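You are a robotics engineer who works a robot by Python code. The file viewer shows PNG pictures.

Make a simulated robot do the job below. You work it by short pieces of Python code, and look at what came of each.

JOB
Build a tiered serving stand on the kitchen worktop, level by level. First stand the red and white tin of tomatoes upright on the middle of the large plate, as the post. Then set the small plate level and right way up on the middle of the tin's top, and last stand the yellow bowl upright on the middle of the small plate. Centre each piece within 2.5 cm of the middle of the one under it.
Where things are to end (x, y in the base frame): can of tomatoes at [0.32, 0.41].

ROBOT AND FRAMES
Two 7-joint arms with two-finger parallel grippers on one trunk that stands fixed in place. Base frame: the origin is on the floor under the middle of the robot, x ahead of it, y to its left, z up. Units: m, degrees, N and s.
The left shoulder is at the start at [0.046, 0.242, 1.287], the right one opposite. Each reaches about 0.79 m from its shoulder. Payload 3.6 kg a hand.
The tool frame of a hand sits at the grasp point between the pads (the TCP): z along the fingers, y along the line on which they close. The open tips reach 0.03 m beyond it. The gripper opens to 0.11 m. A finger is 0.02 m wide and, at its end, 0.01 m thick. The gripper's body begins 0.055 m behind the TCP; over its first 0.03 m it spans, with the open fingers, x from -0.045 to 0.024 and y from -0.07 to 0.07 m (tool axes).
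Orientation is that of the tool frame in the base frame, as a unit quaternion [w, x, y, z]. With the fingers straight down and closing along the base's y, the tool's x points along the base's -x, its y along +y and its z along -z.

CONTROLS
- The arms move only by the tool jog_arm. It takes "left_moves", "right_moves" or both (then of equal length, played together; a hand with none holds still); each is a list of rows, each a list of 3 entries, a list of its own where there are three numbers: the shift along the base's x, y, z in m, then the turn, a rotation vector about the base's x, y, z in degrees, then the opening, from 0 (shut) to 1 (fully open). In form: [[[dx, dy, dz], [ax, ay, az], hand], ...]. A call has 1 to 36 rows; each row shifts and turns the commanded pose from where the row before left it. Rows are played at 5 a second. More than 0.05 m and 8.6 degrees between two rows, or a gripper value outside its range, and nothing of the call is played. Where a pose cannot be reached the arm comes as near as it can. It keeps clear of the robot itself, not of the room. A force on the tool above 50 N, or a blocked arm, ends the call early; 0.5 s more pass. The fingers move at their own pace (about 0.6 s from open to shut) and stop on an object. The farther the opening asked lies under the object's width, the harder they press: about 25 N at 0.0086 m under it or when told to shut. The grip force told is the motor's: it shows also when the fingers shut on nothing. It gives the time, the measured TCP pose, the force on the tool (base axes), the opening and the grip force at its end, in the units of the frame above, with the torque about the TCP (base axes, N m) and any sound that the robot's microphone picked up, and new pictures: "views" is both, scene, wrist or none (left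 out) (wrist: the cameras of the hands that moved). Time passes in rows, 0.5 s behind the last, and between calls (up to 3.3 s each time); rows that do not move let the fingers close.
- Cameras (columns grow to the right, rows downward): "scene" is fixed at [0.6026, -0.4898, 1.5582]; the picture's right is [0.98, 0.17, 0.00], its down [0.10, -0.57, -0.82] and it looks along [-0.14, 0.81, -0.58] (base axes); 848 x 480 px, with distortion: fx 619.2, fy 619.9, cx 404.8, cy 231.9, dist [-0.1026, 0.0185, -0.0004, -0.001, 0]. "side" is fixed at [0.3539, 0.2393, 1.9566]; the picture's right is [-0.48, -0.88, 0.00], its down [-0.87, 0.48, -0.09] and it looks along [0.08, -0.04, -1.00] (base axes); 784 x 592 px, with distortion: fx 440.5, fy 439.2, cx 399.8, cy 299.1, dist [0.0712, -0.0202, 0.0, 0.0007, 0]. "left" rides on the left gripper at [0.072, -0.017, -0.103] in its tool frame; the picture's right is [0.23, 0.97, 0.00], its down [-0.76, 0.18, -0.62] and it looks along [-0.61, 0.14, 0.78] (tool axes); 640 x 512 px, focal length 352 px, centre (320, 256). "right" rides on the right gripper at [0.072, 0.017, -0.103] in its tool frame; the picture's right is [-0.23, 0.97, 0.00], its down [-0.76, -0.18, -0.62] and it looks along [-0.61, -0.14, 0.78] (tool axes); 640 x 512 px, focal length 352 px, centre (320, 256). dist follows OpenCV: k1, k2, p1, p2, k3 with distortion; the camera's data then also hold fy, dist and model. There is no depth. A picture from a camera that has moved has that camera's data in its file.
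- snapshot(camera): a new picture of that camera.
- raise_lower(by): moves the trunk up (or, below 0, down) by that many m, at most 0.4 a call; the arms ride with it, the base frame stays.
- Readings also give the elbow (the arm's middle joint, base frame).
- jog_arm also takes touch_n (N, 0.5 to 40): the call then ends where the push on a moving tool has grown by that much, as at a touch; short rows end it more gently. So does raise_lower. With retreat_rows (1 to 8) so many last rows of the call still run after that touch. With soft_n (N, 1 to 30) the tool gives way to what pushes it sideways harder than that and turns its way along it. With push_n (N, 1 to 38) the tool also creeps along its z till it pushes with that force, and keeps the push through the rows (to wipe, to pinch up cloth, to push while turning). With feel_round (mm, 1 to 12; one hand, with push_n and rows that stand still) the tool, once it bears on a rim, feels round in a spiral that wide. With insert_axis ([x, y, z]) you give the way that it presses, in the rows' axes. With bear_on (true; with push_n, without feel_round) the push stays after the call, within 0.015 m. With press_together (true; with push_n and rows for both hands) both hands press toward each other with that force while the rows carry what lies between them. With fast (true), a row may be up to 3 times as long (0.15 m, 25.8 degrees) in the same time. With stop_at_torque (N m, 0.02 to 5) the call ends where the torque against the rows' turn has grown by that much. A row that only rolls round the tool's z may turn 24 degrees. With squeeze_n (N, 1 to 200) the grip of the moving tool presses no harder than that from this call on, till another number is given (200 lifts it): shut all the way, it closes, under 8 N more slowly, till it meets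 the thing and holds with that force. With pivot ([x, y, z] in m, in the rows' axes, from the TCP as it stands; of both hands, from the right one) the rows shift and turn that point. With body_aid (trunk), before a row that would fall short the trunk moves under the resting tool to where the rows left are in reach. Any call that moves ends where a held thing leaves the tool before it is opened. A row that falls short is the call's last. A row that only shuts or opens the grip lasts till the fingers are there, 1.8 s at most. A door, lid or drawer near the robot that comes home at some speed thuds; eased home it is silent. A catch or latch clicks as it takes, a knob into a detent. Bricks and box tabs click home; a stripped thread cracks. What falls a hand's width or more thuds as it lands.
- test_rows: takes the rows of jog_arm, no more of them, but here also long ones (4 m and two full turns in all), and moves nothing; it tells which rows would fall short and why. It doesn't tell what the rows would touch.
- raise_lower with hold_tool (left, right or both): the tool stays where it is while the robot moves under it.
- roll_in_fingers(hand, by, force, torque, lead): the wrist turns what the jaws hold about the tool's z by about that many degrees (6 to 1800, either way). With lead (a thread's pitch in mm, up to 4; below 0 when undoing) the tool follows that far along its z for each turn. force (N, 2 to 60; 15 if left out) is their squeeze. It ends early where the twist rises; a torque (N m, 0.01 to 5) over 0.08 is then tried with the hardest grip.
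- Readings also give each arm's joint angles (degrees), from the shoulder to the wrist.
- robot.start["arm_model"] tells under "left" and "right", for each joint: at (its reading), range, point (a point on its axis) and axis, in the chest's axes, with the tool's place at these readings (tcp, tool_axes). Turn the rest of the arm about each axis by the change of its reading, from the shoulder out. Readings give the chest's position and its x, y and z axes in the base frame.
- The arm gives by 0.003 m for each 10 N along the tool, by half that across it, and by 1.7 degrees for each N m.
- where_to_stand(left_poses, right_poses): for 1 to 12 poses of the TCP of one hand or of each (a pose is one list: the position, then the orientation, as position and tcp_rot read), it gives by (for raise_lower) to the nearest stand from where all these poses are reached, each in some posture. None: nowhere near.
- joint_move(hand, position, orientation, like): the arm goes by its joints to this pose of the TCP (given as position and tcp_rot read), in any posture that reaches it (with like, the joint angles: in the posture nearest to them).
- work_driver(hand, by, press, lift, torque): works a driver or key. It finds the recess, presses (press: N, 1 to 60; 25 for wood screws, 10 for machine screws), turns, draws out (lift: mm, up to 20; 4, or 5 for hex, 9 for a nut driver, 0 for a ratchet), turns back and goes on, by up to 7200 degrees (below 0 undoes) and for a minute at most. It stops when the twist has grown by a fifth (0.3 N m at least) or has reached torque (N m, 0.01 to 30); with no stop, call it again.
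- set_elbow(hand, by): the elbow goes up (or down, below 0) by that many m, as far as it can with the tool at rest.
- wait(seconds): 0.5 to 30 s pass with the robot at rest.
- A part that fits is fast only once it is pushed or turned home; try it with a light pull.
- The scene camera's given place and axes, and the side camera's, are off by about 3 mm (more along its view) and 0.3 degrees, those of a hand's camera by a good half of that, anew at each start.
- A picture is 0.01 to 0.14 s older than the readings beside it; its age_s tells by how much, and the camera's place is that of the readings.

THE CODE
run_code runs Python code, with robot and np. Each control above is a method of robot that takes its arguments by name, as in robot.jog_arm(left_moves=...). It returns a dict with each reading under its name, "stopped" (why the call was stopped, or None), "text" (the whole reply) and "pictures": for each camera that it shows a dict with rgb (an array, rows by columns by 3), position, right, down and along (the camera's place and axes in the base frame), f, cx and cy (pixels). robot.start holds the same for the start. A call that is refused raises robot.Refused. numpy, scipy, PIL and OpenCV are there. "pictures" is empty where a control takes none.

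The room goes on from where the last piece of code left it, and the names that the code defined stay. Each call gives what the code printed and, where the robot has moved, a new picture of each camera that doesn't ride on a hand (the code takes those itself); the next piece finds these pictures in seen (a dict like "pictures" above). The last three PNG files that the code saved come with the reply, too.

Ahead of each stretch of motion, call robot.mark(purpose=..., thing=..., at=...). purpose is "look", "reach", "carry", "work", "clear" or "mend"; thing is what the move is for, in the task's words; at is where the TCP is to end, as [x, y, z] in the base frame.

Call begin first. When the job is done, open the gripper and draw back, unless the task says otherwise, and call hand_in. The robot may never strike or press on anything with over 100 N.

Request:
begin()

```text
The code runs in /workdir/runs/start0.
time_s: 0.0
left_position: [0.37, 0.4403, 1.232]
left_tcp_rot: [0.0, 0.0, 1.0, 0.0]
left_ft_force: [0.2, -0.3, -0.6]
left_torque: [-0.01, -0.03, 0.02]
left_opening: 0.1099
left_gripper_force: 0.2
left_joint angles: [90.3, 79.2, -59.8, 107.3, 163.7, -154.9, 95.8]
left_elbow: [0.1315, 0.5425, 1.2969]
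right_position: [0.4093, 0.0421, 1.2621]
right_tcp_rot: [-0.001, 0.0, 1.0, 0.0]
right_ft_force: [0.2, 0.1, -0.6]
right_torque: [0.04, 0.0, -0.01]
right_opening: 0.11
right_gripper_force: 0.0
right_joint angles: [121.7, 4.0, -94.0, 82.7, -99.0, 111.9, -138.4]
right_elbow: [0.3231, -0.2359, 1.4288]
trunk travel left (down, up): [-0.402, 0.361]
chest position: [0.026, 0.001, 1.2888]
chest axes: [[0.9974, 0.0, -0.0723], [0.0, 1.0, -0.0002], [0.0723, 0.0002, 0.9974]]
at 0 s; pictures: scene, side
```

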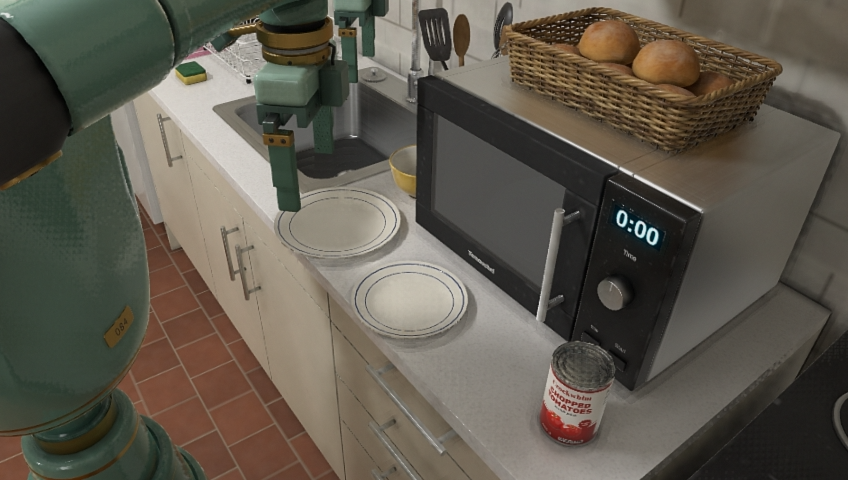

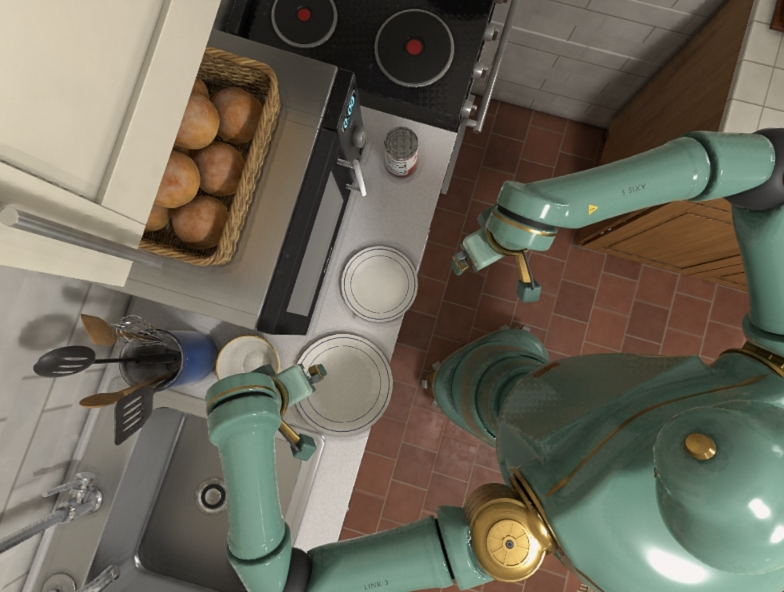

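```python
import cv2, json
from PIL import Image
print(robot.start.keys())
for k,v in robot.start.items():
    if k not in ('pictures','text'): print(k, v)
P0=robot.start['pictures']
for k,v in P0.items():
    print(k,{a:b for a,b in v.items() if a!='rgb'})
L=robot.snapshot(camera='left'); R=robot.snapshot(camera='right')
print(L.keys())
for r in (L,R):
  for k,v in r['pictures'].items():
    print(k,{a:b for a,b in v.items() if a!='rgb'})
    Image.fromarray(v['rgb']).save(f'{k}0.png')
```

```text
dict_keys(['stopped', 'text', 'time_s', 'left_position', 'left_tcp_rot', 'left_ft_force', 'left_torque', 'left_opening', 'left_gripper_force', 'left_joint angles', 'left_elbow', 'right_position', 'right_tcp_rot', 'right_ft_force', 'right_torque', 'right_opening', 'right_gripper_force', 'right_joint angles', 'right_elbow', 'trunk travel left (down, up)', 'chest position', 'chest axes', 'pictures', 'arm_model'])
stopped None
time_s 0.0
left_position [0.37, 0.4403, 1.232]
left_tcp_rot [0.0, 0.0, 1.0, 0.0]
left_ft_force [0.2, -0.3, -0.6]
left_torque [-0.01, -0.03, 0.02]
left_opening 0.1099
left_gripper_force 0.2
left_joint angles [90.3, 79.2, -59.8, 107.3, 163.7, -154.9, 95.8]
left_elbow [0.1315, 0.5425, 1.2969]
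right_position [0.4093, 0.0421, 1.2621]
right_tcp_rot [-0.001, 0.0, 1.0, 0.0]
right_ft_force [0.2, 0.1, -0.6]
right_torque [0.04, 0.0, -0.01]
right_opening 0.11
right_gripper_force 0.0
right_joint angles [121.7, 4.0, -94.0, 82.7, -99.0, 111.9, -138.4]
right_elbow [0.3231, -0.2359, 1.4288]
trunk travel left (down, up) [-0.402, 0.361]
chest position [0.026, 0.001, 1.2888]
chest axes [[0.9974, 0.0, -0.0723], [0.0, 1.0, -0.0002], [0.0723, 0.0002, 0.9974]]
arm_model {'left': {'at': [90.34, 79.17, -59.81, 107.32, 163.72, -154.93, 95.77], 'range': [[-66.0, 170.0], [-23.0, 147.0], [-147.0, 147.0], [2.0, 144.0], [-164.0, 164.0], [-164.0, 164.0], [-172.0, 172.0]], 'point': [[0.0194, 0.1734, 0.0003], [0.0194, 0.2414, 0.0003], [0.037, 0.3333, 0.0004], [0.1027, 0.5431, 0.0156], [0.1845, 0.5278, 0.0647], [0.3317, 0.4402, 0.1596], [0.3357, 0.4402, 0.1048]], 'axis': [[0.0, -1.0, -0.0002], [-0.0064, -0.0002, 1.0], [-0.1878, -0.9822, -0.0014], [0.4994, -0.0943, -0.8612], [-0.7515, 0.4475, -0.4848], [-0.8957, 0.0862, 0.4363], [-0.0726, -0.0002, 0.9974]], 'slides': [False, False, False, False, False, False, False], 'tcp': [0.3455, 0.4402, -0.0299], 'tool_axes': [[-0.9974, -0.0009, -0.0726], [-0.0009, 1.0, 0.0002], [0.0726, 0.0002, -0.9974]]}, 'right': {'at': [121.7, 4.05, -94.01, 82.74, -98.96, 111.88, -138.4], 'range': [[-66.0, 170.0], [-23.0, 147.0], [-147.0, 147.0], [2.0, 144.0], [-164.0, 164.0], [-164.0, 164.0], [-172.0, 172.0]], 'point': [[0.0194, -0.174, 0.0002], [0.0194, -0.242, 0.0002], [0.0989, -0.2486, 0.0493], [0.287, -0.235, 0.1632], [0.3299, -0.1506, 0.1825], [0.3697, 0.041, 0.1912], [0.3736, 0.041, 0.1363]], 'axis': [[0.0, -1.0, -0.0002], [0.5258, 0.0002, -0.8506], [0.8485, -0.0707, 0.5245], [-0.5203, 0.0695, 0.8512], [0.2031, 0.9782, 0.0443], [-0.5377, 0.6474, -0.5401], [0.0719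, 0.0003, -0.9974]], 'slides': [False, False, False, False, False, False, False], 'tcp': [0.3833, 0.041, 0.0017], 'tool_axes': [[-0.9974, -0.0004, -0.0719], [-0.0004, 1.0, 0.0003], [0.0719, 0.0003, -0.9974]]}}
scene {'position': array([ 0.6026, -0.4898,  1.5582]), 'right': array([0.9849, 0.1732, 0.    ]), 'down': array([ 0.0996, -0.5664, -0.8181]), 'along': array([-0.1417,  0.8058, -0.5751]), 'f': 619.2, 'cx': 404.8, 'cy': 231.9, 'fy': 619.9, 'dist': array([-0.1026,  0.0185, -0.0004, -0.001 ,  0.    ]), 'model': 'radial', 'age_s': 0.04}
right {'position': array([0.3362, 0.0592, 1.3646]), 'right': array([0.2266, 0.974 , 0.0014]), 'down': array([ 0.7616, -0.1781,  0.6231]), 'along': array([ 0.6071, -0.1402, -0.7821]), 'f': 351.9, 'cx': 320.0, 'cy': 256.0, 'age_s': 0.056}
left {'position': array([0.2951, 0.4227, 1.3358]), 'right': array([-2.275e-01,  9.737e-01,  4.000e-04]), 'down': array([0.762 , 0.1778, 0.6226]), 'along': array([ 0.6062,  0.1419, -0.7826]), 'f': 351.9, 'cx': 320.0, 'cy': 256.0, 'age_s': 0.035}
side {'position': array([0.3539, 0.2393, 1.9566]), 'right': array([-0.478 , -0.8784,  0.    ]), 'down': array([-0.8748,  0.476 , -0.0901]), 'along': array([ 0.0792, -0.0431, -0.9959]), 'f': 440.5, 'cx': 399.8, 'cy': 299.1, 'fy': 439.2, 'dist': array([ 0.0712, -0.0202,  0.    ,  0.0007,  0.    ]), 'model': 'radial', 'age_s': 0.037}
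dict_keys(['stopped', 'text', 'taken', 'pictures'])
left {'position': array([0.2951, 0.4227, 1.3358]), 'right': array([-2.275e-01,  9.737e-01,  4.000e-04]), 'down': array([0.762 , 0.1778, 0.6226]), 'along': array([ 0.6062,  0.1419, -0.7826]), 'f': 351.9, 'cx': 320.0, 'cy': 256.0, 'age_s': 0.035}
right {'position': array([0.3362, 0.0592, 1.3646]), 'right': array([0.2266, 0.974 , 0.0014]), 'down': array([ 0.7616, -0.1781,  0.6231]), 'along': array([ 0.6071, -0.1402, -0.7821]), 'f': 351.9, 'cx': 320.0, 'cy': 256.0, 'age_s': 0.056}
at 0 s; pictures: left0.png, right0.png
```

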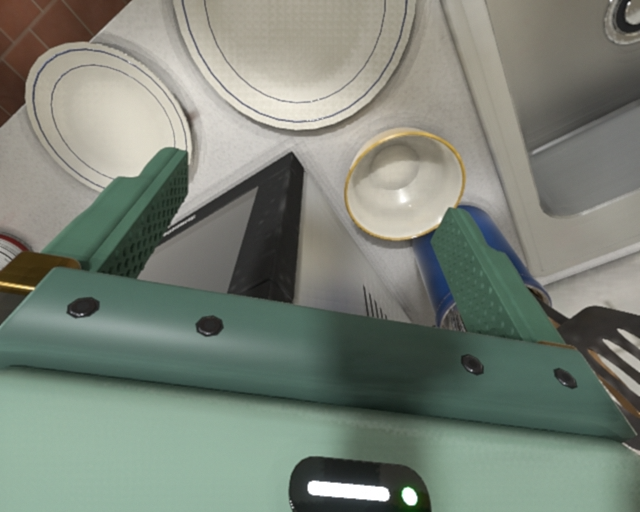

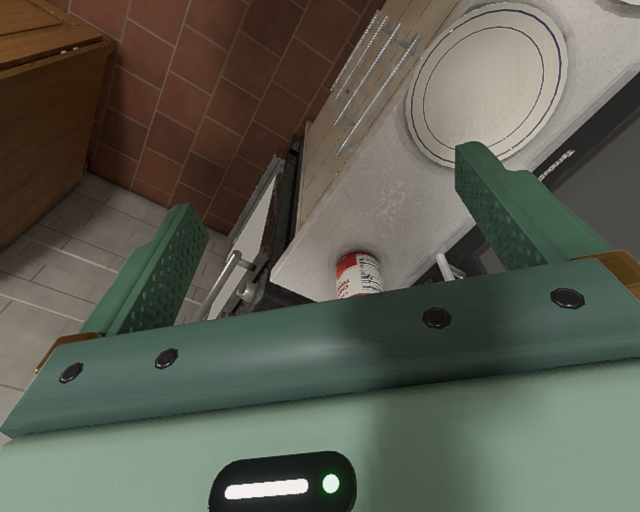

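```python
from scipy.spatial.transform import Rotation as Rot
from scipy.optimize import least_squares
def Kd(c):
    K=np.array([[c['f'],0,c['cx']],[0,c.get('fy',c['f']),c['cy']],[0,0,1.]])
    return K,np.array(c.get('dist',np.zeros(5)),float)
def Rm(c):
    M=np.array([c['right'],c['down'],c['along']],float)
    u,s,vt=np.linalg.svd(M); return u@vt
def proj(c,P):
    P=np.atleast_2d(np.array(P,float)); K,d=Kd(c)
    Q=(P-np.array(c['position']))@Rm(c).T
    uv,_=cv2.projectPoints(Q.reshape(-1,1,3),np.zeros(3),np.zeros(3),K,d)
    return uv.reshape(-1,2)
def ray(c,uv):
    K,d=Kd(c); uv=np.atleast_2d(np.array(uv,float))
    n=cv2.undistortPointsIter(uv.reshape(-1,1,2),K,d,None,None,(3,100,1e-9)).reshape(-1,2)
    v=np.c_[n,np.ones(len(n))]@Rm(c)
    return v/np.linalg.norm(v,axis=1,keepdims=True)
def onz(c,uv,z):
    v=ray(c,uv); p=np.array(c['position']); t=(z-p[2])/v[:,2]
    return p+v*t[:,None]
def tri(obs):
    A=np.zeros((3,3));b=np.zeros(3)
    for c,uv in obs:
        v=ray(c,uv)[0];M=np.eye(3)-np.outer(v,v);A+=M;b+=M@np.array(c['position'])
    p=np.linalg.solve(A,b)
    return p,[np.round(proj(c,p)[0]-uv,1) for c,uv in obs]
def zoom(c,box,s,name,curves=(),grid=True):
    x0,y0,x1,y1=box
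    im=np.ascontiguousarray(c['rgb'][y0:y1,x0:x1])
    im=cv2.resize(im,None,fx=s,fy=s,interpolation=cv2.INTER_CUBIC)
    cols=[(255,0,0),(0,255,0),(0,128,255),(255,0,255),(255,255,0),(0,255,255)]
    for i,C in enumerate(curves):
        uv=(proj(c,C)-[x0,y0]+0.5)*s-0.5
        for p in uv:
            if np.all(np.abs(p)<1e5): cv2.circle(im,(int(round(p[0])),int(round(p[1]))),1,cols[i%6],-1)
    if grid:
        st=20 if s>=3 else 50
        for x in range((x0//st+1)*st,x1,st):
            X=int((x-x0+0.5)*s); cv2.line(im,(X,0),(X,8),(255,255,0),1); cv2.putText(im,str(x),(X-12,20),0,0.38,(255,255,0),1)
        for y in range((y0//st+1)*st,y1,st):
            Y=int((y-y0+0.5)*s); cv2.line(im,(0,Y),(8,Y),(255,255,0),1); cv2.putText(im,str(y),(10,Y+4),0,0.38,(255,255,0),1)
    if name: Image.fromarray(im).save(name)
    return im
def circ(x,y,z,r,n=90):
    t=np.linspace(0,2*np.pi,n,endpoint=False); return np.c_[x+r*np.cos(t),y+r*np.sin(t),np.full(n,z)]
S0=P0['scene'];T0=P0['side'];L0=L['pictures']['left'];R0=R['pictures']['right']
zoom(S0,(260,130,490,350),4,'a.png');zoom(T0,(200,230,440,450),4,'b.png');zoom(S0,(500,300,660,470),5,'c.png')
```

```text
at 0 s; pictures: a.png, b.png, c.png
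```

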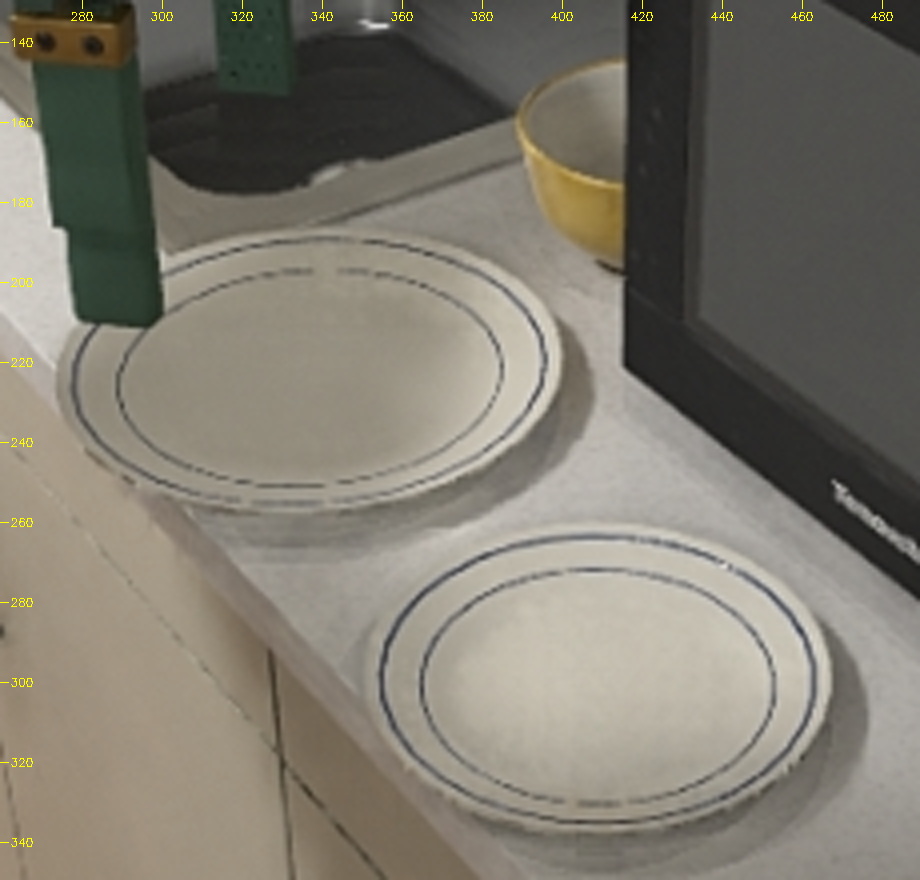

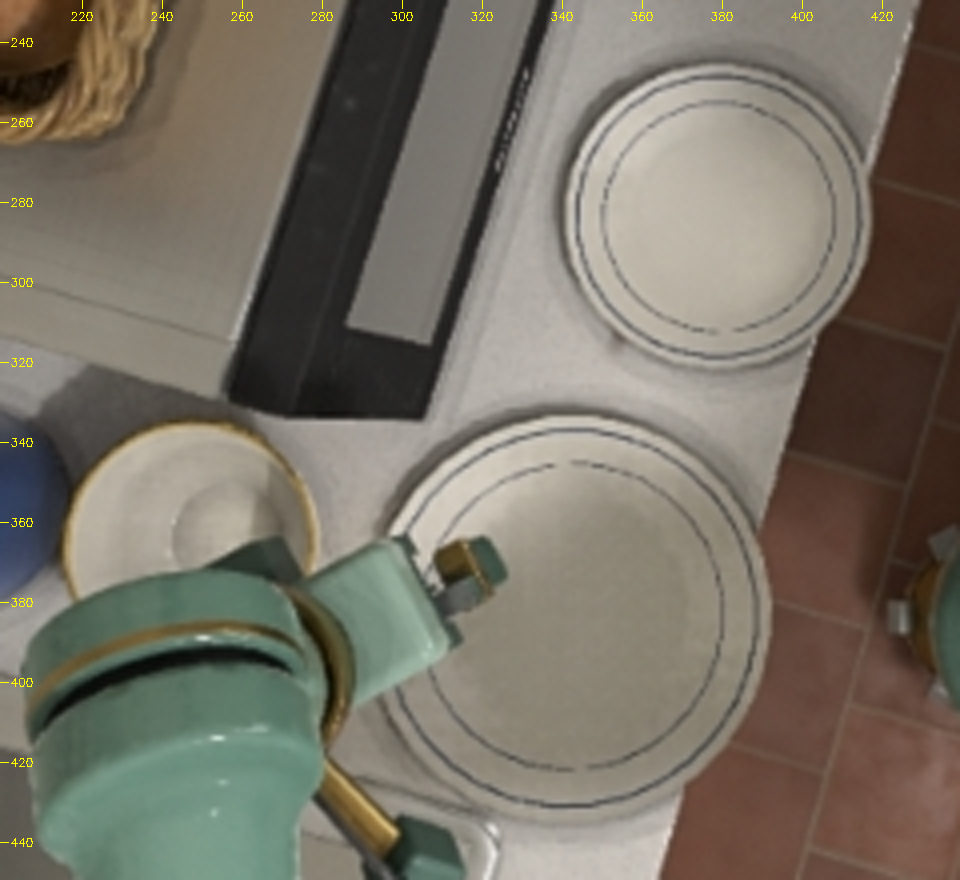

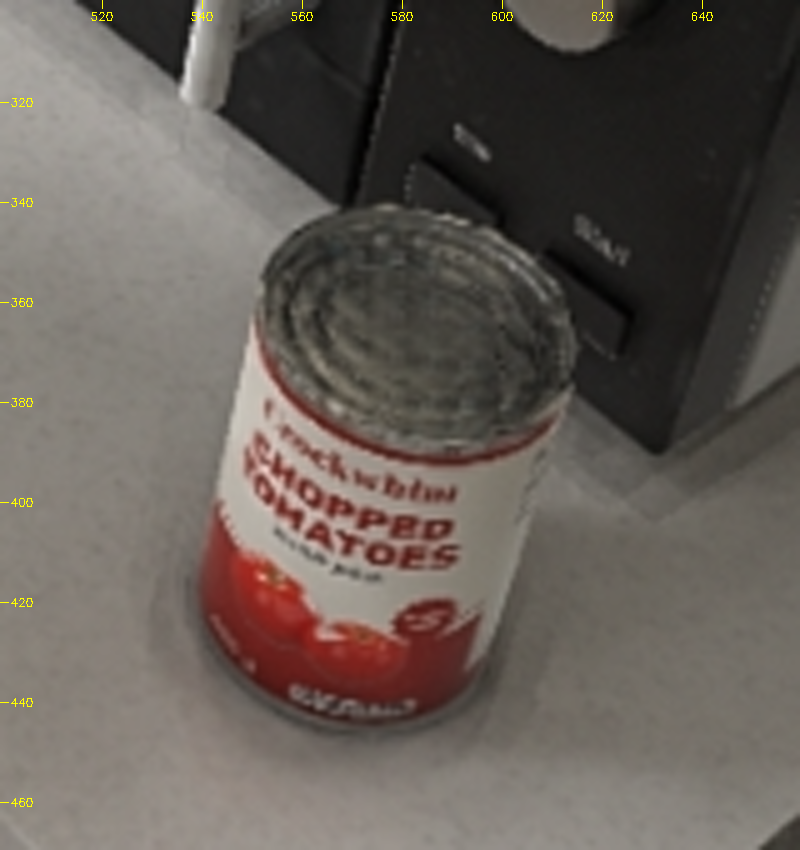

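```python
zoom(T0,(320,50,480,210),6,'a.png');zoom(L0,(0,0,500,260),2,'b.png');zoom(R0,(260,0,640,310),3,'c.png')
print(tri([(S0,(583,365.5)),(T0,(401,143))]))
print(tri([(S0,(409,299)),(T0,(379,283))]))
print(tri([(S0,(337,222)),(T0,(342,384))]))
print(tri([(S0,(415.5,220.5)),(T0,(306,334)),(L0,(292,152))]))
```

```text
(array([0.72495868, 0.0325176 , 1.02206097]), [array([ 2.6, -0.6]), array([0.8, 1.3])])
(array([0.48856385, 0.21851262, 0.92902201]), [array([ 2.5, -0.4]), array([1.2, 1.2])])
(array([0.32366975, 0.40429315, 0.92758576]), [array([ 1.7, -0.2]), array([1. , 0.9])])
(array([0.46367541, 0.42594661, 0.93172698]), [array([1.4, 0.3]), array([0.2, 1.9]), array([-1.7,  1.1])])
at 0 s; pictures: a.png, b.png, c.png
```

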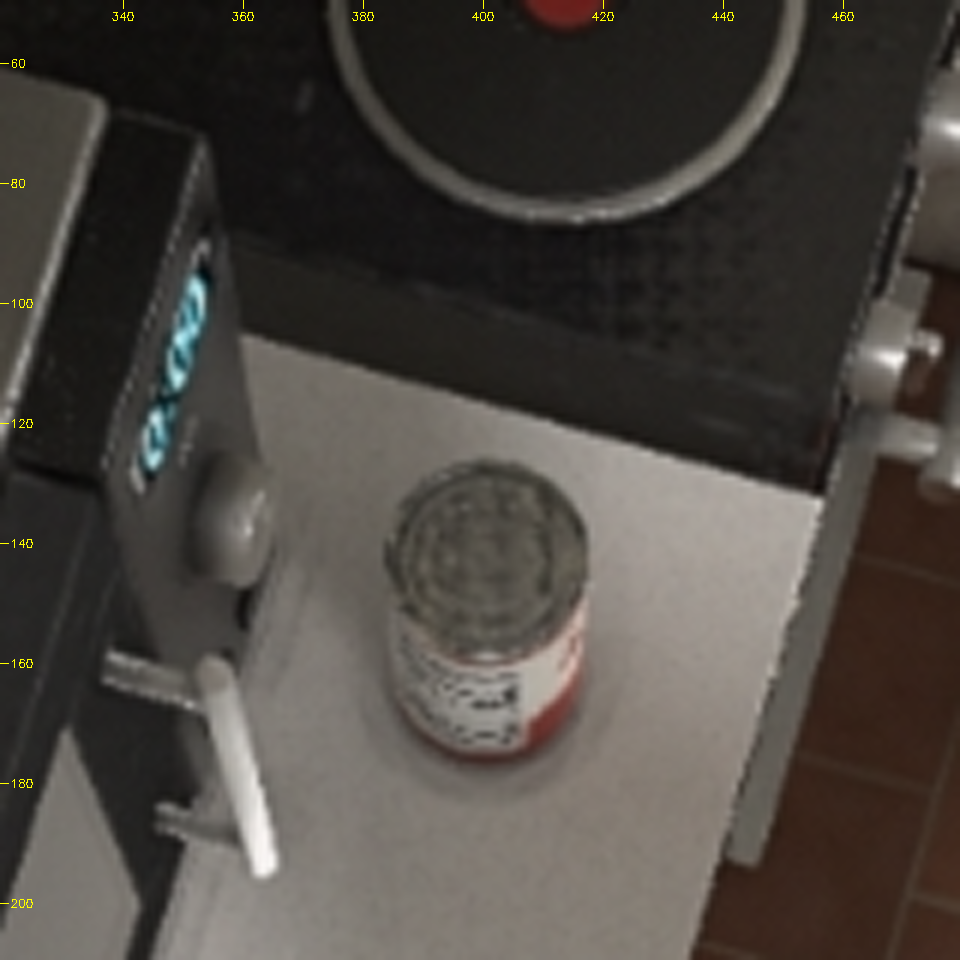

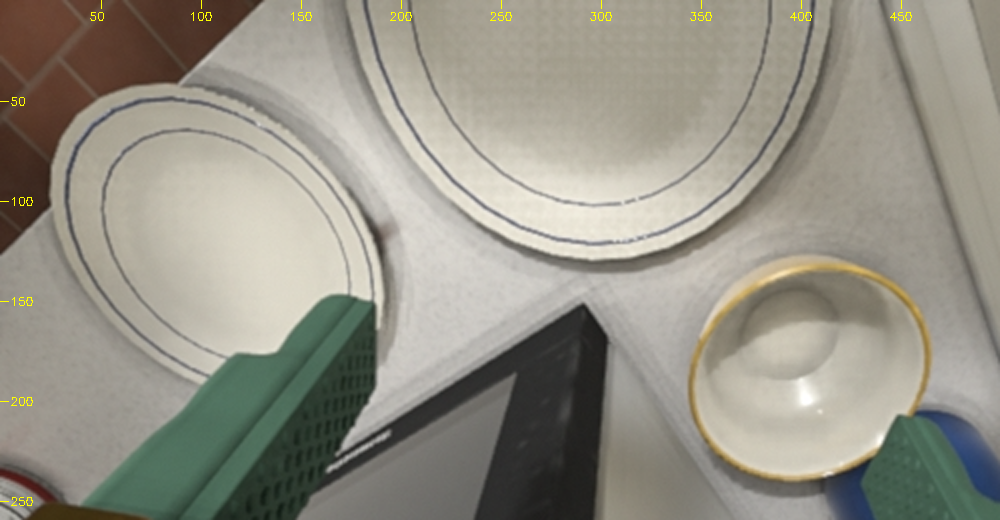

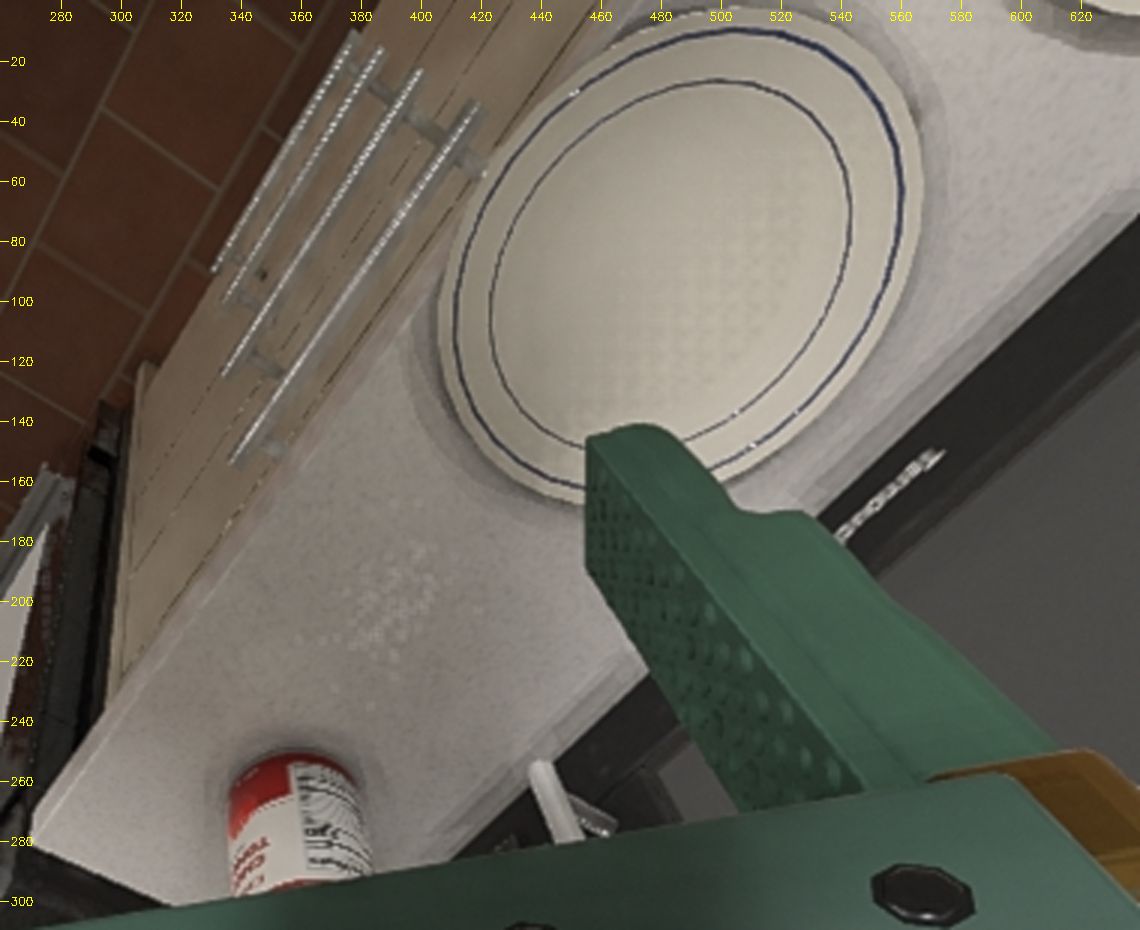

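```python
from scipy.ndimage import map_coordinates
def ell_pts(pts,n=120):
    (cx,cy),(a,b),ang=cv2.fitEllipse(np.array(pts,np.float32))
    t=np.linspace(0,2*np.pi,n,endpoint=False);A=np.radians(ang)
    x=a/2*np.cos(t);y=b/2*np.sin(t)
    return np.c_[cx+x*np.cos(A)-y*np.sin(A),cy+x*np.sin(A)+y*np.cos(A)]
def ridge(c,uv,w=2.5,thr=10,chan=lambda a:a[...,0]):
    g=chan(c['rgb'].astype(float)); t=np.roll(uv,-1,0)-np.roll(uv,1,0);t/=np.linalg.norm(t,axis=1,keepdims=True);nn=np.c_[t[:,1],-t[:,0]]
    s=np.arange(-w,w+.01,.1);out=[]
    H,W=g.shape
    for p,n in zip(uv,nn):
        if not(4<p[0]<W-4 and 4<p[1]<H-4):continue
        f=lambda ss:map_coordinates(g,[(p[1]+ss*n[1]),(p[0]+ss*n[0])],order=1)
        v=(f(s-1.5)+f(s+1.5))/2-(f(s-.4)+f(s)+f(s+.4))/3
        i=np.argmax(v)
        if 0<i<len(s)-1 and v[i]>thr and min(f(s[i:i+1]-2)[0],f(s[i:i+1]+2)[0])>110: out.append(p+s[i]*n)
    return np.array(out)
def z2(pts,box,s): return (np.array(pts,float)+0.5)/s-0.5+np.array(box[:2])
cams={'S':S0,'T':T0,'L':L0,'R':R0}
man={('so','S'):z2([(382,680),(590,536),(814,680),(595,823),(450,578),(750,581),(450,787),(750,778)],(260,130),4),
('si','S'):z2([(422,685),(595,569),(775,685),(595,803),(480,600),(720,602),(480,774)],(260,130),4),
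('bo','S'):z2([(75,385),(330,238),(546,360),(300,503),(170,272),(470,269),(150,470),(480,456)],(260,130),4),
('bi','S'):z2([(118,385),(320,270),(502,365),(300,486),(190,298),(440,294),(190,465),(450,445)],(260,130),4),
('so','T'):z2([(577,215),(718,75),(860,215),(718,356),(618,115),(818,115)],(200,230),4),
('si','T'):z2([(603,215),(718,101),(835,215),(718,331),(637,134),(801,134)],(200,230),4),
('bo','T'):z2([(570,429),(755,615),(570,806),(435,483),(703,483),(435,750),(703,750)],(200,230),4),
('bi','T'):z2([(570,463),(721,615),(570,769),(460,508),(677,508),(460,725),(677,725)],(200,230),4),
('so','L'):z2([(68,190),(165,98),(260,124),(370,290),(130,320),(90,125),(200,372)],(0,0),2),
('si','L'):z2([(103,200),(185,129),(280,170),(349,280),(150,311),(220,355)],(0,0),2),
('bo','L'):z2([(366,10),(400,125),(500,217),(605,243),(730,190),(812,20)],(0,0),2),
('bi','L'):z2([(413,10),(440,100),(520,182),(605,204),(700,165),(770,20)],(0,0),2),
('so','R'):z2([(455,320),(575,93),(740,30),(902,190),(752,447),(585,489),(500,430)],(260,0),3),
('si','R'):z2([(491,310),(590,128),(720,80),(850,210),(736,413),(585,447)],(260,0),3)}
obs={}
for k,p in man.items():
    c=cams[k[1]];e=ell_pts(p)
    r=ridge(c,e,2.5,6); e=ell_pts(r); r=ridge(c,e,1.5,6); obs[k]=r; print(k,len(r))
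def adj(c,d):
    c=dict(c);Q=Rot.from_rotvec(d[3:]).as_matrix()
    c['position']=np.array(c['position'])+d[:3]
    for a in('right','down','along'):c[a]=Q@np.array(c[a])
    return c
def cres(c,uv,x,y,z,r):
    P=onz(c,uv,z);d=P[:,:2]-[x,y];n=np.linalg.norm(d,axis=1)
    Q=np.c_[np.array([x,y])+d/n[:,None]*r,np.full(len(d),z)]
    Q2=Q+np.c_[-d[:,1],d[:,0],0*n]/n[:,None]*1e-3
    a=proj(c,Q);t=proj(c,Q2)-a;t/=np.linalg.norm(t,axis=1,keepdims=True)
    e=uv-a;return e[:,0]*t[:,1]-e[:,1]*t[:,0]
ck=list(cams)
def unpack(p):
    C={k:adj(cams[k],p[12+6*i:18+6*i]) for i,k in enumerate(ck)}
    G={'so':(p[0],p[1],p[2],p[3]),'si':(p[0],p[1],p[4],p[5]),'bo':(p[6],p[7],p[8],p[9]),'bi':(p[6],p[7],p[10],p[11])}
    return C,G
def res(p):
    C,G=unpack(p);o=[cres(C[k[1]],uv,*G[k[0]])/0.5 for k,uv in obs.items()]
    for i,k in enumerate(ck):
        s=1 if k in 'ST' else .6
        o.append(p[12+6*i:15+6*i]/(.003*s));o.append(p[15+6*i:18+6*i]/np.radians(.3*s))
    return np.concatenate(o)
p0=np.r_[.488,.218,.93,.083,.925,.067,.324,.404,.93,.11,.925,.09,np.zeros(24)]
s=least_squares(res,p0,loss='soft_l1',x_scale=.003);C,G=unpack(s.x)
np.set_printoptions(precision=4,suppress=True,linewidth=150)
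for k in G:print(k,np.array(G[k]))
print(s.x[12:].reshape(4,6)); 
for k,uv in obs.items():print(k,np.median(np.abs(cres(C[k[1]],uv,*G[k[0]]))).round(2))
camd=dict(zip(ck,s.x[12:].reshape(4,6)))
```

```text
('so', 'S') 120
('si', 'S') 119
('bo', 'S') 110
('bi', 'S') 113
('so', 'T') 120
('si', 'T') 119
('bo', 'T') 105
('bi', 'T') 106
('so', 'L') 90
('si', 'L') 92
('bo', 'L') 54
('bi', 'L') 55
('so', 'R') 109
('si', 'R') 109
so [0.4876 0.22   0.9257 0.083 ]
si [0.4876 0.22   0.9204 0.0679]
bo [0.3237 0.4048 0.926  0.1062]
bi [0.3237 0.4048 0.9207 0.0868]
[[ 0.0011 -0.0012 -0.0032 -0.0002 -0.0029 -0.0008]
 [-0.0003  0.0002 -0.0025  0.0003  0.0035 -0.001 ]
 [-0.0004  0.0007  0.0015 -0.0011 -0.0007  0.0001]
 [ 0.0001 -0.0003  0.0003 -0.0008 -0.0007 -0.0002]]
('so', 'S') 0.08
('si', 'S') 0.09
('bo', 'S') 0.1
('bi', 'S') 0.1
('so', 'T') 0.09
('si', 'T') 0.06
('bo', 'T') 0.08
('bi', 'T') 0.1
('so', 'L') 0.1
('si', 'L') 0.08
('bo', 'L') 0.17
('bi', 'L') 0.12
('so', 'R') 0.11
('si', 'R') 0.09
at 0 s; pictures: none, as the robot has not moved
```

```python
S1,T1,L1,R1=C['S'],C['T'],C['L'],C['R']
def fitc(ob,p0):
    s=least_squares(lambda p:np.concatenate([cres(c,uv,*p) for c,uv in ob]),p0,loss='soft_l1',x_scale=.01)
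    return s.x,np.round(s.fun,1)
# small plate rim
print('small rim',fitc([(S1,z2([(366,680),(590,521),(832,680),(595,833),(760,567),(440,565)],(260,130),4)),
(T1,z2([(565,215),(718,63),(872,215),(718,368)],(200,230),4)),
(L1,z2([(51,180),(150,84),(380,262),(120,325),(75,120),(260,112)],(0,0),2)),
(R1,z2([(438,320),(750,8),(923,180),(800,427),(560,502),(470,425)],(260,0),3))],[.488,.22,.93,.09]))
print('big rim',fitc([(S1,z2([(57,385),(330,229),(563,360),(300,513),(480,468)],(260,130),4)),
(T1,z2([(572,415),(771,615),(570,822),(420,476),(715,474)],(200,230),4)),
(L1,z2([(348,10),(605,260),(831,20),(420,180),(760,185)],(0,0),2))],[.324,.405,.93,.115]))
print('bowl rim',fitc([(S1,z2([(517,122),(545,84),(620,60),(545,160),(620,190)],(260,130),4)),
(T1,z2([(63,545),(190,421),(319,535),(100,460),(280,453)],(200,230),4)),
(L1,z2([(689,385),(810,265),(931,350),(810,481),(720,312),(900,287),(720,453)],(0,0),2))],[.45,.55,.97,.07]))
print('can top',fitc([(S1,z2([(258,300),(390,205),(578,350),(450,447),(300,232),(520,250),(310,395),(545,415)],(500,300),5)),
(T1,z2([(387,555),(487,460),(588,555),(487,655),(417,486),(558,486)],(320,50),6))],[.725,.033,1.02,.037]))
print('worktop corner',tri([(T1,z2([(819,495)],(320,50),6)[0]),(R1,z2([(33,828)],(260,0),3)[0])]))
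print('mw low left',tri([(S1,z2([(624,365)],(260,130),4)[0]),(T1,z2([(424,418)],(200,230),4)[0]),(L1,z2([(584,304)],(0,0),2)[0])]))
print('handle low',tri([(S1,z2([(202,103)],(500,300),5)[0]),(T1,z2([(263,870)],(320,50),6)[0]),(R1,z2([(541,766)],(260,0),3)[0])]))
print('handle top',tri([(S1,(560,211)),(T1,z2([(213,672)],(320,50),6)[0])]))
print('knob',tri([(S1,(611,293)),(T1,z2([(255,520)],(320,50),6)[0])]))
print('mw top left',tri([(S1,(418,79)),(T1,z2([(286,416)],(200,230),4)[0])]))
print('mw top right',tri([(S1,(701,214)),(T1,z2([(200,133)],(320,50),6)[0])]))
print('stain',tri([(L1,z2([(385,232)],(0,0),2)[0]),(T1,z2([(616,343)],(200,230),4)[0]),(R1,z2([(917,107)],(260,0),3)[0])]))
zoom(S0,(330,0,848,400),2,'a.png');zoom(T0,(0,180,420,592),2,'b.png');zoom(L0,(320,80,640,380),3,'c.png')
```

```text
small rim (array([0.4877, 0.2204, 0.9266, 0.0897]), array([ 0.5, -0.7, -0.1,  0.1, -0.1,  0.4,  0.1, -0.4, -0.4, -0.1, -0.7, -0.2, -0.1,  1.2,  0.1, -0.2, -0.2,  0.6, -0.2,  0.6, -1.2,  1.8]))
big rim (array([0.3249, 0.4053, 0.9275, 0.1152]), array([ 0.3,  0.5,  0.7,  0. ,  0.2,  0.4, -0.4, -0.1, -0.9, -0.2,  0.5,  0.8, -0. , -3.2, -0.4]))
bowl rim (array([0.459 , 0.5591, 0.9795, 0.0675]), array([-0.1,  0.2,  0.2,  0.6, -0.3,  0.3,  0.3, -1.2,  0.2, -0.4, -0. ,  0.3,  0.1, -1.4,  0.1, -0.3,  0.6]))
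can top (array([0.7253, 0.0327, 1.0187, 0.0371]), array([-0.1, -0.6,  0.1, -0.6,  0.3, -0.4, -0.1,  0.2,  0.2,  0.3,  0.3,  0.5,  0. ,  0.1]))
worktop corner (array([ 0.7367, -0.1292,  0.8818]), [array([-0.7,  0.4]), array([-1.1,  0.3])])
mw low left (array([0.4646, 0.427 , 0.9258]), [array([-0. ,  0.1]), array([-0.4,  0.1]), array([-0.6, -0.2])])
handle low (array([0.6808, 0.1552, 0.9685]), [array([-0.6, -0.3]), array([-0.4, -0.6]), array([-0.5, -0.6])])
handle top (array([0.6825, 0.1542, 1.1485]), [array([ 0.1, -0. ]), array([0. , 0.1])])
knob (array([0.7549, 0.1077, 1.0684]), [array([ 0.4, -0.1]), array([0.1, 0.2])])
mw top left (array([0.4647, 0.4284, 1.1943]), [array([-0.1,  0. ]), array([-0.1, -0.1])])
mw top right (array([0.8138, 0.0857, 1.2013]), [array([-7.3,  2.5]), array([-2. , -4.6])])
stain (array([0.4498, 0.3081, 0.9168]), [array([ 0.4, -2. ]), array([0.4, 0.2]), array([0.4, 3. ])])
at 0 s; pictures: a.png, b.png, c.png
```

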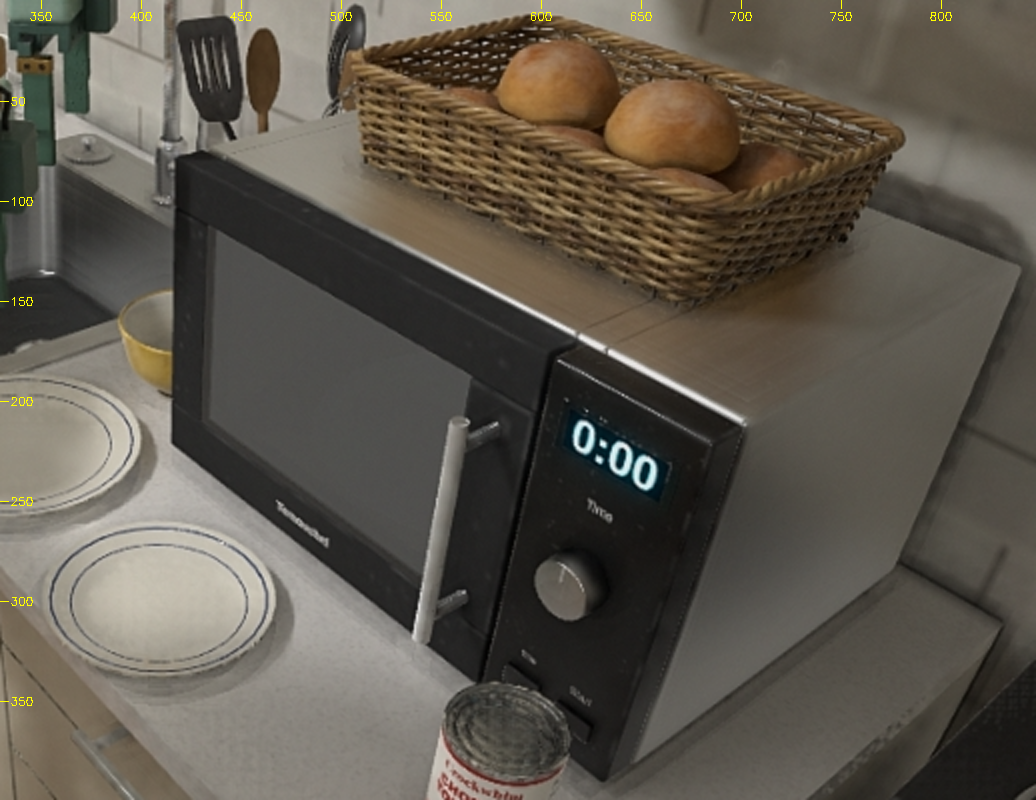

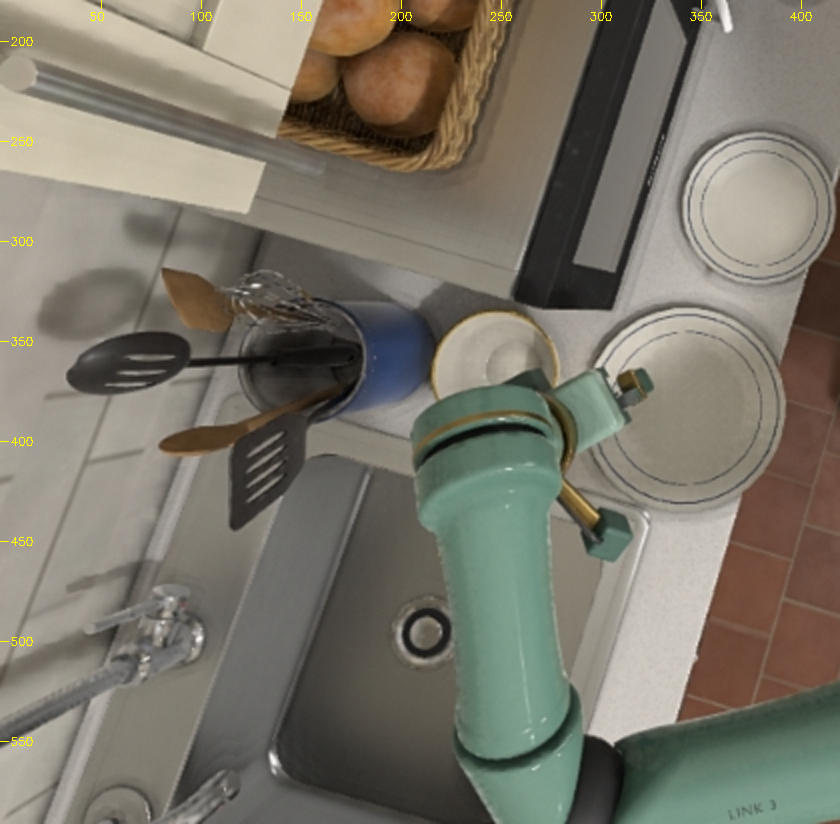

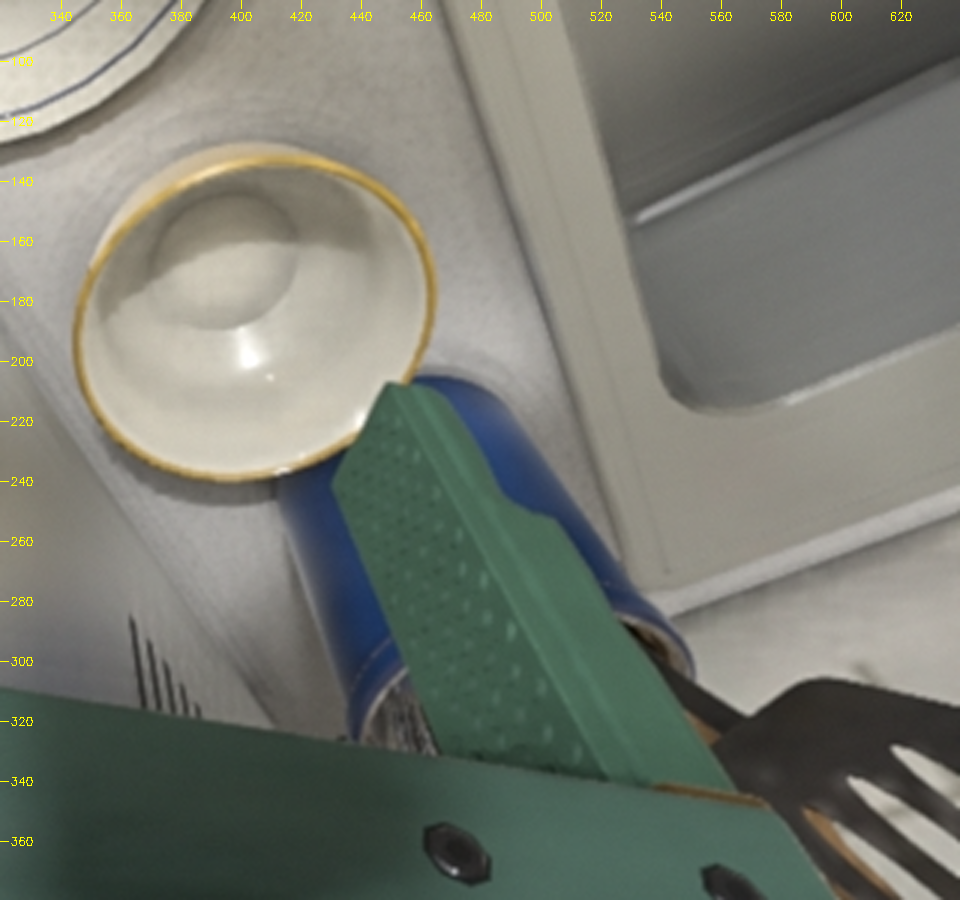

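```python
ob=[(S1,z2([(345,730),(230,670),(450,705),(280,712)],(500,300),5)),(T1,z2([(487,765),(430,745),(550,738)],(320,50),6)),(R1,z2([(295,752),(250,766),(340,765)],(260,0),3))]
for c,uv in ob:
    s=least_squares(lambda p:cres(c,uv,.7253,.0327,p[0],.037),[.91]);print(s.x,s.fun)
zw=.907
eT=z2([(915,5),(868,165),(810,350),(762,520),(683,790),(660,875)],(200,230),4)
eT=np.r_[eT,z2([(819,495),(735,815),(692,955)],(320,50),6)]
eS=z2([(0,318),(55,372),(175,500),(395,750),(510,860)],(260,130),4)
eL=z2([(0,255),(50,207),(180,82),(262,0)],(0,0),2)
eR=z2([(38,820),(290,455),(440,250),(610,25)],(260,0),3)
for z in(.9,.907,.914):
    Pp=onz(T1,eT,z)[:,:2];m=Pp.mean(0);u=np.linalg.svd(Pp-m)[2][0];n=np.array([-u[1],u[0]])
    print(z,m,u,n@m,[((onz(c,e,z)[:,:2]-m)@n).round(4) for c,e in((T1,eT),(S1,eS),(L1,eL),(R1,eR))])
print('mw front top edge',onz(T1,z2([(286,416),(345,205)],(200,230),4),1.195),onz(T1,z2([(200,133),(105,470)],(320,50),6),1.195))
print('mw left side',onz(T1,z2([(228,396),(0,336)],(200,230),4),1.195),onz(T1,z2([(515,298),(250,230)],(0,180),2),1.195))
print('mw right bottom',onz(S1,z2([(660,453)],(500,300),5),.926))
print('crock top',tri([(T1,z2([(366,360)],(0,180),2)[0]),(L1,z2([(450,590)],(320,80),3)[0])]))
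print('spatula',tri([(T1,z2([(265,465)],(0,180),2)[0]),(S1,z2([(210,68)],(330,0),2)[0])]))
print('wood spoon',tri([(T1,z2([(200,440)],(0,180),2)[0]),(S1,z2([(263,68)],(330,0),2)[0])]))
print('slot spoon',tri([(T1,z2([(128,363)],(0,180),2)[0]),(S1,z2([(348,45)],(330,0),2)[0])]))
print('basket corners',tri([(T1,(226,263)),(S1,(507,29))]),tri([(T1,(275,72)),(S1,(684,101))]))
print('bowl floor',fitc([(T1,z2([(172,535),(222,482),(272,530),(185,497)],(200,230),4)),(L1,z2([(150,270),(235,192),(298,255),(215,329),(180,212),(275,302)],(320,80),3))],[.459,.559,.915,.03]))
```

```text
[0.9118] [ 0.0505  0.0845  0.5799 -0.4794]
[0.9128] [-0.1222  0.0053  0.1713]
[0.9146] [-0.0109  0.0101  0.0029]
0.9 [0.45   0.1511] [-0.7082  0.706 ] -0.42473305374459314 [array([ 0.0008,  0.0008, -0.0014, -0.0004, -0.0005,  0.0005, -0.0023,  0.0017,  0.0009]), array([-0.0036, -0.0055, -0.0058, -0.0013, -0.0049]), array([0.0017, 0.0015, 0.001 , 0.0017]), array([ 0.0008,  0.004 ,  0.0023, -0.0009])]
0.907 [0.4494 0.1517] [-0.7082  0.706 ] -0.42469689226017504 [array([ 0.0008,  0.0008, -0.0014, -0.0004, -0.0005,  0.0005, -0.0023,  0.0016,  0.0009]), array([ 0.0001, -0.0018, -0.0021,  0.0024, -0.0012]), array([ 0.0003,  0.0001, -0.0003,  0.0003]), array([0.003 , 0.0061, 0.0044, 0.0013])]
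0.914 [0.4487 0.1523] [-0.7082  0.706 ] -0.42466073077575706 [array([ 0.0008,  0.0008, -0.0014, -0.0004, -0.0005,  0.0005, -0.0023,  0.0016,  0.0009]), array([0.0038, 0.0019, 0.0016, 0.0061, 0.0026]), array([-0.0011, -0.0013, -0.0017, -0.0011]), array([0.0051, 0.0081, 0.0065, 0.0035])]
mw front top edge [[0.4644 0.4282 1.195 ]
 [0.5334 0.3645 1.195 ]] [[0.8087 0.0852 1.195 ]
 [0.7322 0.1583 1.195 ]]
mw left side [[0.4838 0.4457 1.195 ]
 [0.5526 0.5179 1.195 ]] [[0.4831 0.4449 1.195 ]
 [0.6405 0.6118 1.195 ]]
mw right bottom [[0.8081 0.0856 0.926 ]]
crock top (array([0.5258, 0.6546, 1.027 ]), [array([-1.3,  1.5]), array([-3.4,  0. ])])
spatula (array([0.4579, 0.689 , 1.1868]), [array([0.4, 0.4]), array([ 0.5, -0.1])])
wood spoon (array([0.5049, 0.7328, 1.1762]), [array([0.1, 0.1]), array([ 0.1, -0. ])])
slot spoon (array([0.5855, 0.7403, 1.2017]), [array([-0.5, -0.4]), array([-0.5,  0.2])])
basket corners (array([0.5889, 0.4186, 1.2817]), [array([-3.5, -4.3]), array([-5.4,  1.7])]) (array([0.8113, 0.2109, 1.2801]), [array([0.9, 1.9]), array([ 2.3, -1. ])])
bowl floor (array([0.4617, 0.5608, 0.9099, 0.0312]), array([ 0.3,  0.4,  1.8, -0.3, -0.4, -0.1, -0.2, -0.1, -0.1,  0.3]))
at 0 s; pictures: none, as the robot has not moved
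```

```python
U=np.array([1,1,0])/2**.5;V=np.array([-1,1,0])/2**.5;Z=np.array([0,0,1.])
def uvz(p):p=np.array(p);return np.array([p@U,p@V,p[2]])
def xyz(u,v,z):return u*U+v*V+z*Z
def ori(yaw,pitch,roll=0):
    # fingers point at heading yaw, pitch degrees below level; roll 0: hand camera underneath, 180: on top
    y,p=np.radians([yaw,pitch]);z=np.array([np.cos(y)*np.cos(p),np.sin(y)*np.cos(p),-np.sin(p)])
    yy=np.array([-np.sin(y),np.cos(y),0]);x=np.cross(yy,z)
    return Rot.from_matrix(np.c_[x,yy,z])*Rot.from_euler('z',roll,degrees=True)
def q(r):a=r.as_quat();return [float(a[3]),float(a[0]),float(a[1]),float(a[2])]
def rq(w):return Rot.from_quat([w[1],w[2],w[3],w[0]])
def pose(p,r):return [float(a) for a in p]+q(r)
CAN=np.array([.7253,.0327,1.0187]);SP=np.array([.4876,.22,.9275]);BP=np.array([.3237,.4048,.9275]);BW=np.array([.459,.5591,.9795])
r=robot.where_to_stand(right_poses=[pose([.7253,.0327,.98],ori(25,45))]);print(r)
for h in('right','left'):
  for pitch in(20,35,50,65,90):
    for roll in(0,180):
        r=robot.where_to_stand(**{h+'_poses':[pose([.7253,.0327,.98],ori(25 if h=='right' else -5,pitch,roll))]})
        print(h,pitch,roll,{k:v for k,v in r.items() if k not in('text','pictures','stopped')})
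```

```text
{'stopped': None, 'text': 'by: -0.3', 'by': -0.3, 'pictures': {}}
right 20 0 {'by': -0.3}
right 20 180 {'by': -0.3}
right 35 0 {'by': -0.4}
right 35 180 {'by': -0.4}
right 50 0 {'by': -0.3}
right 50 180 {'by': -0.3}
right 65 0 {'by': None}
right 65 180 {'by': None}
right 90 0 {'by': None}
right 90 180 {'by': None}
left 20 0 {'by': -0.4}
left 20 180 {'by': -0.4}
left 35 0 {'by': -0.4}
left 35 180 {'by': -0.4}
left 50 0 {'by': -0.4}
left 50 180 {'by': -0.3}
left 65 0 {'by': -0.3}
left 65 180 {'by': -0.3}
left 90 0 {'by': None}
left 90 180 {'by': None}
at 0 s; pictures: scene, side
```

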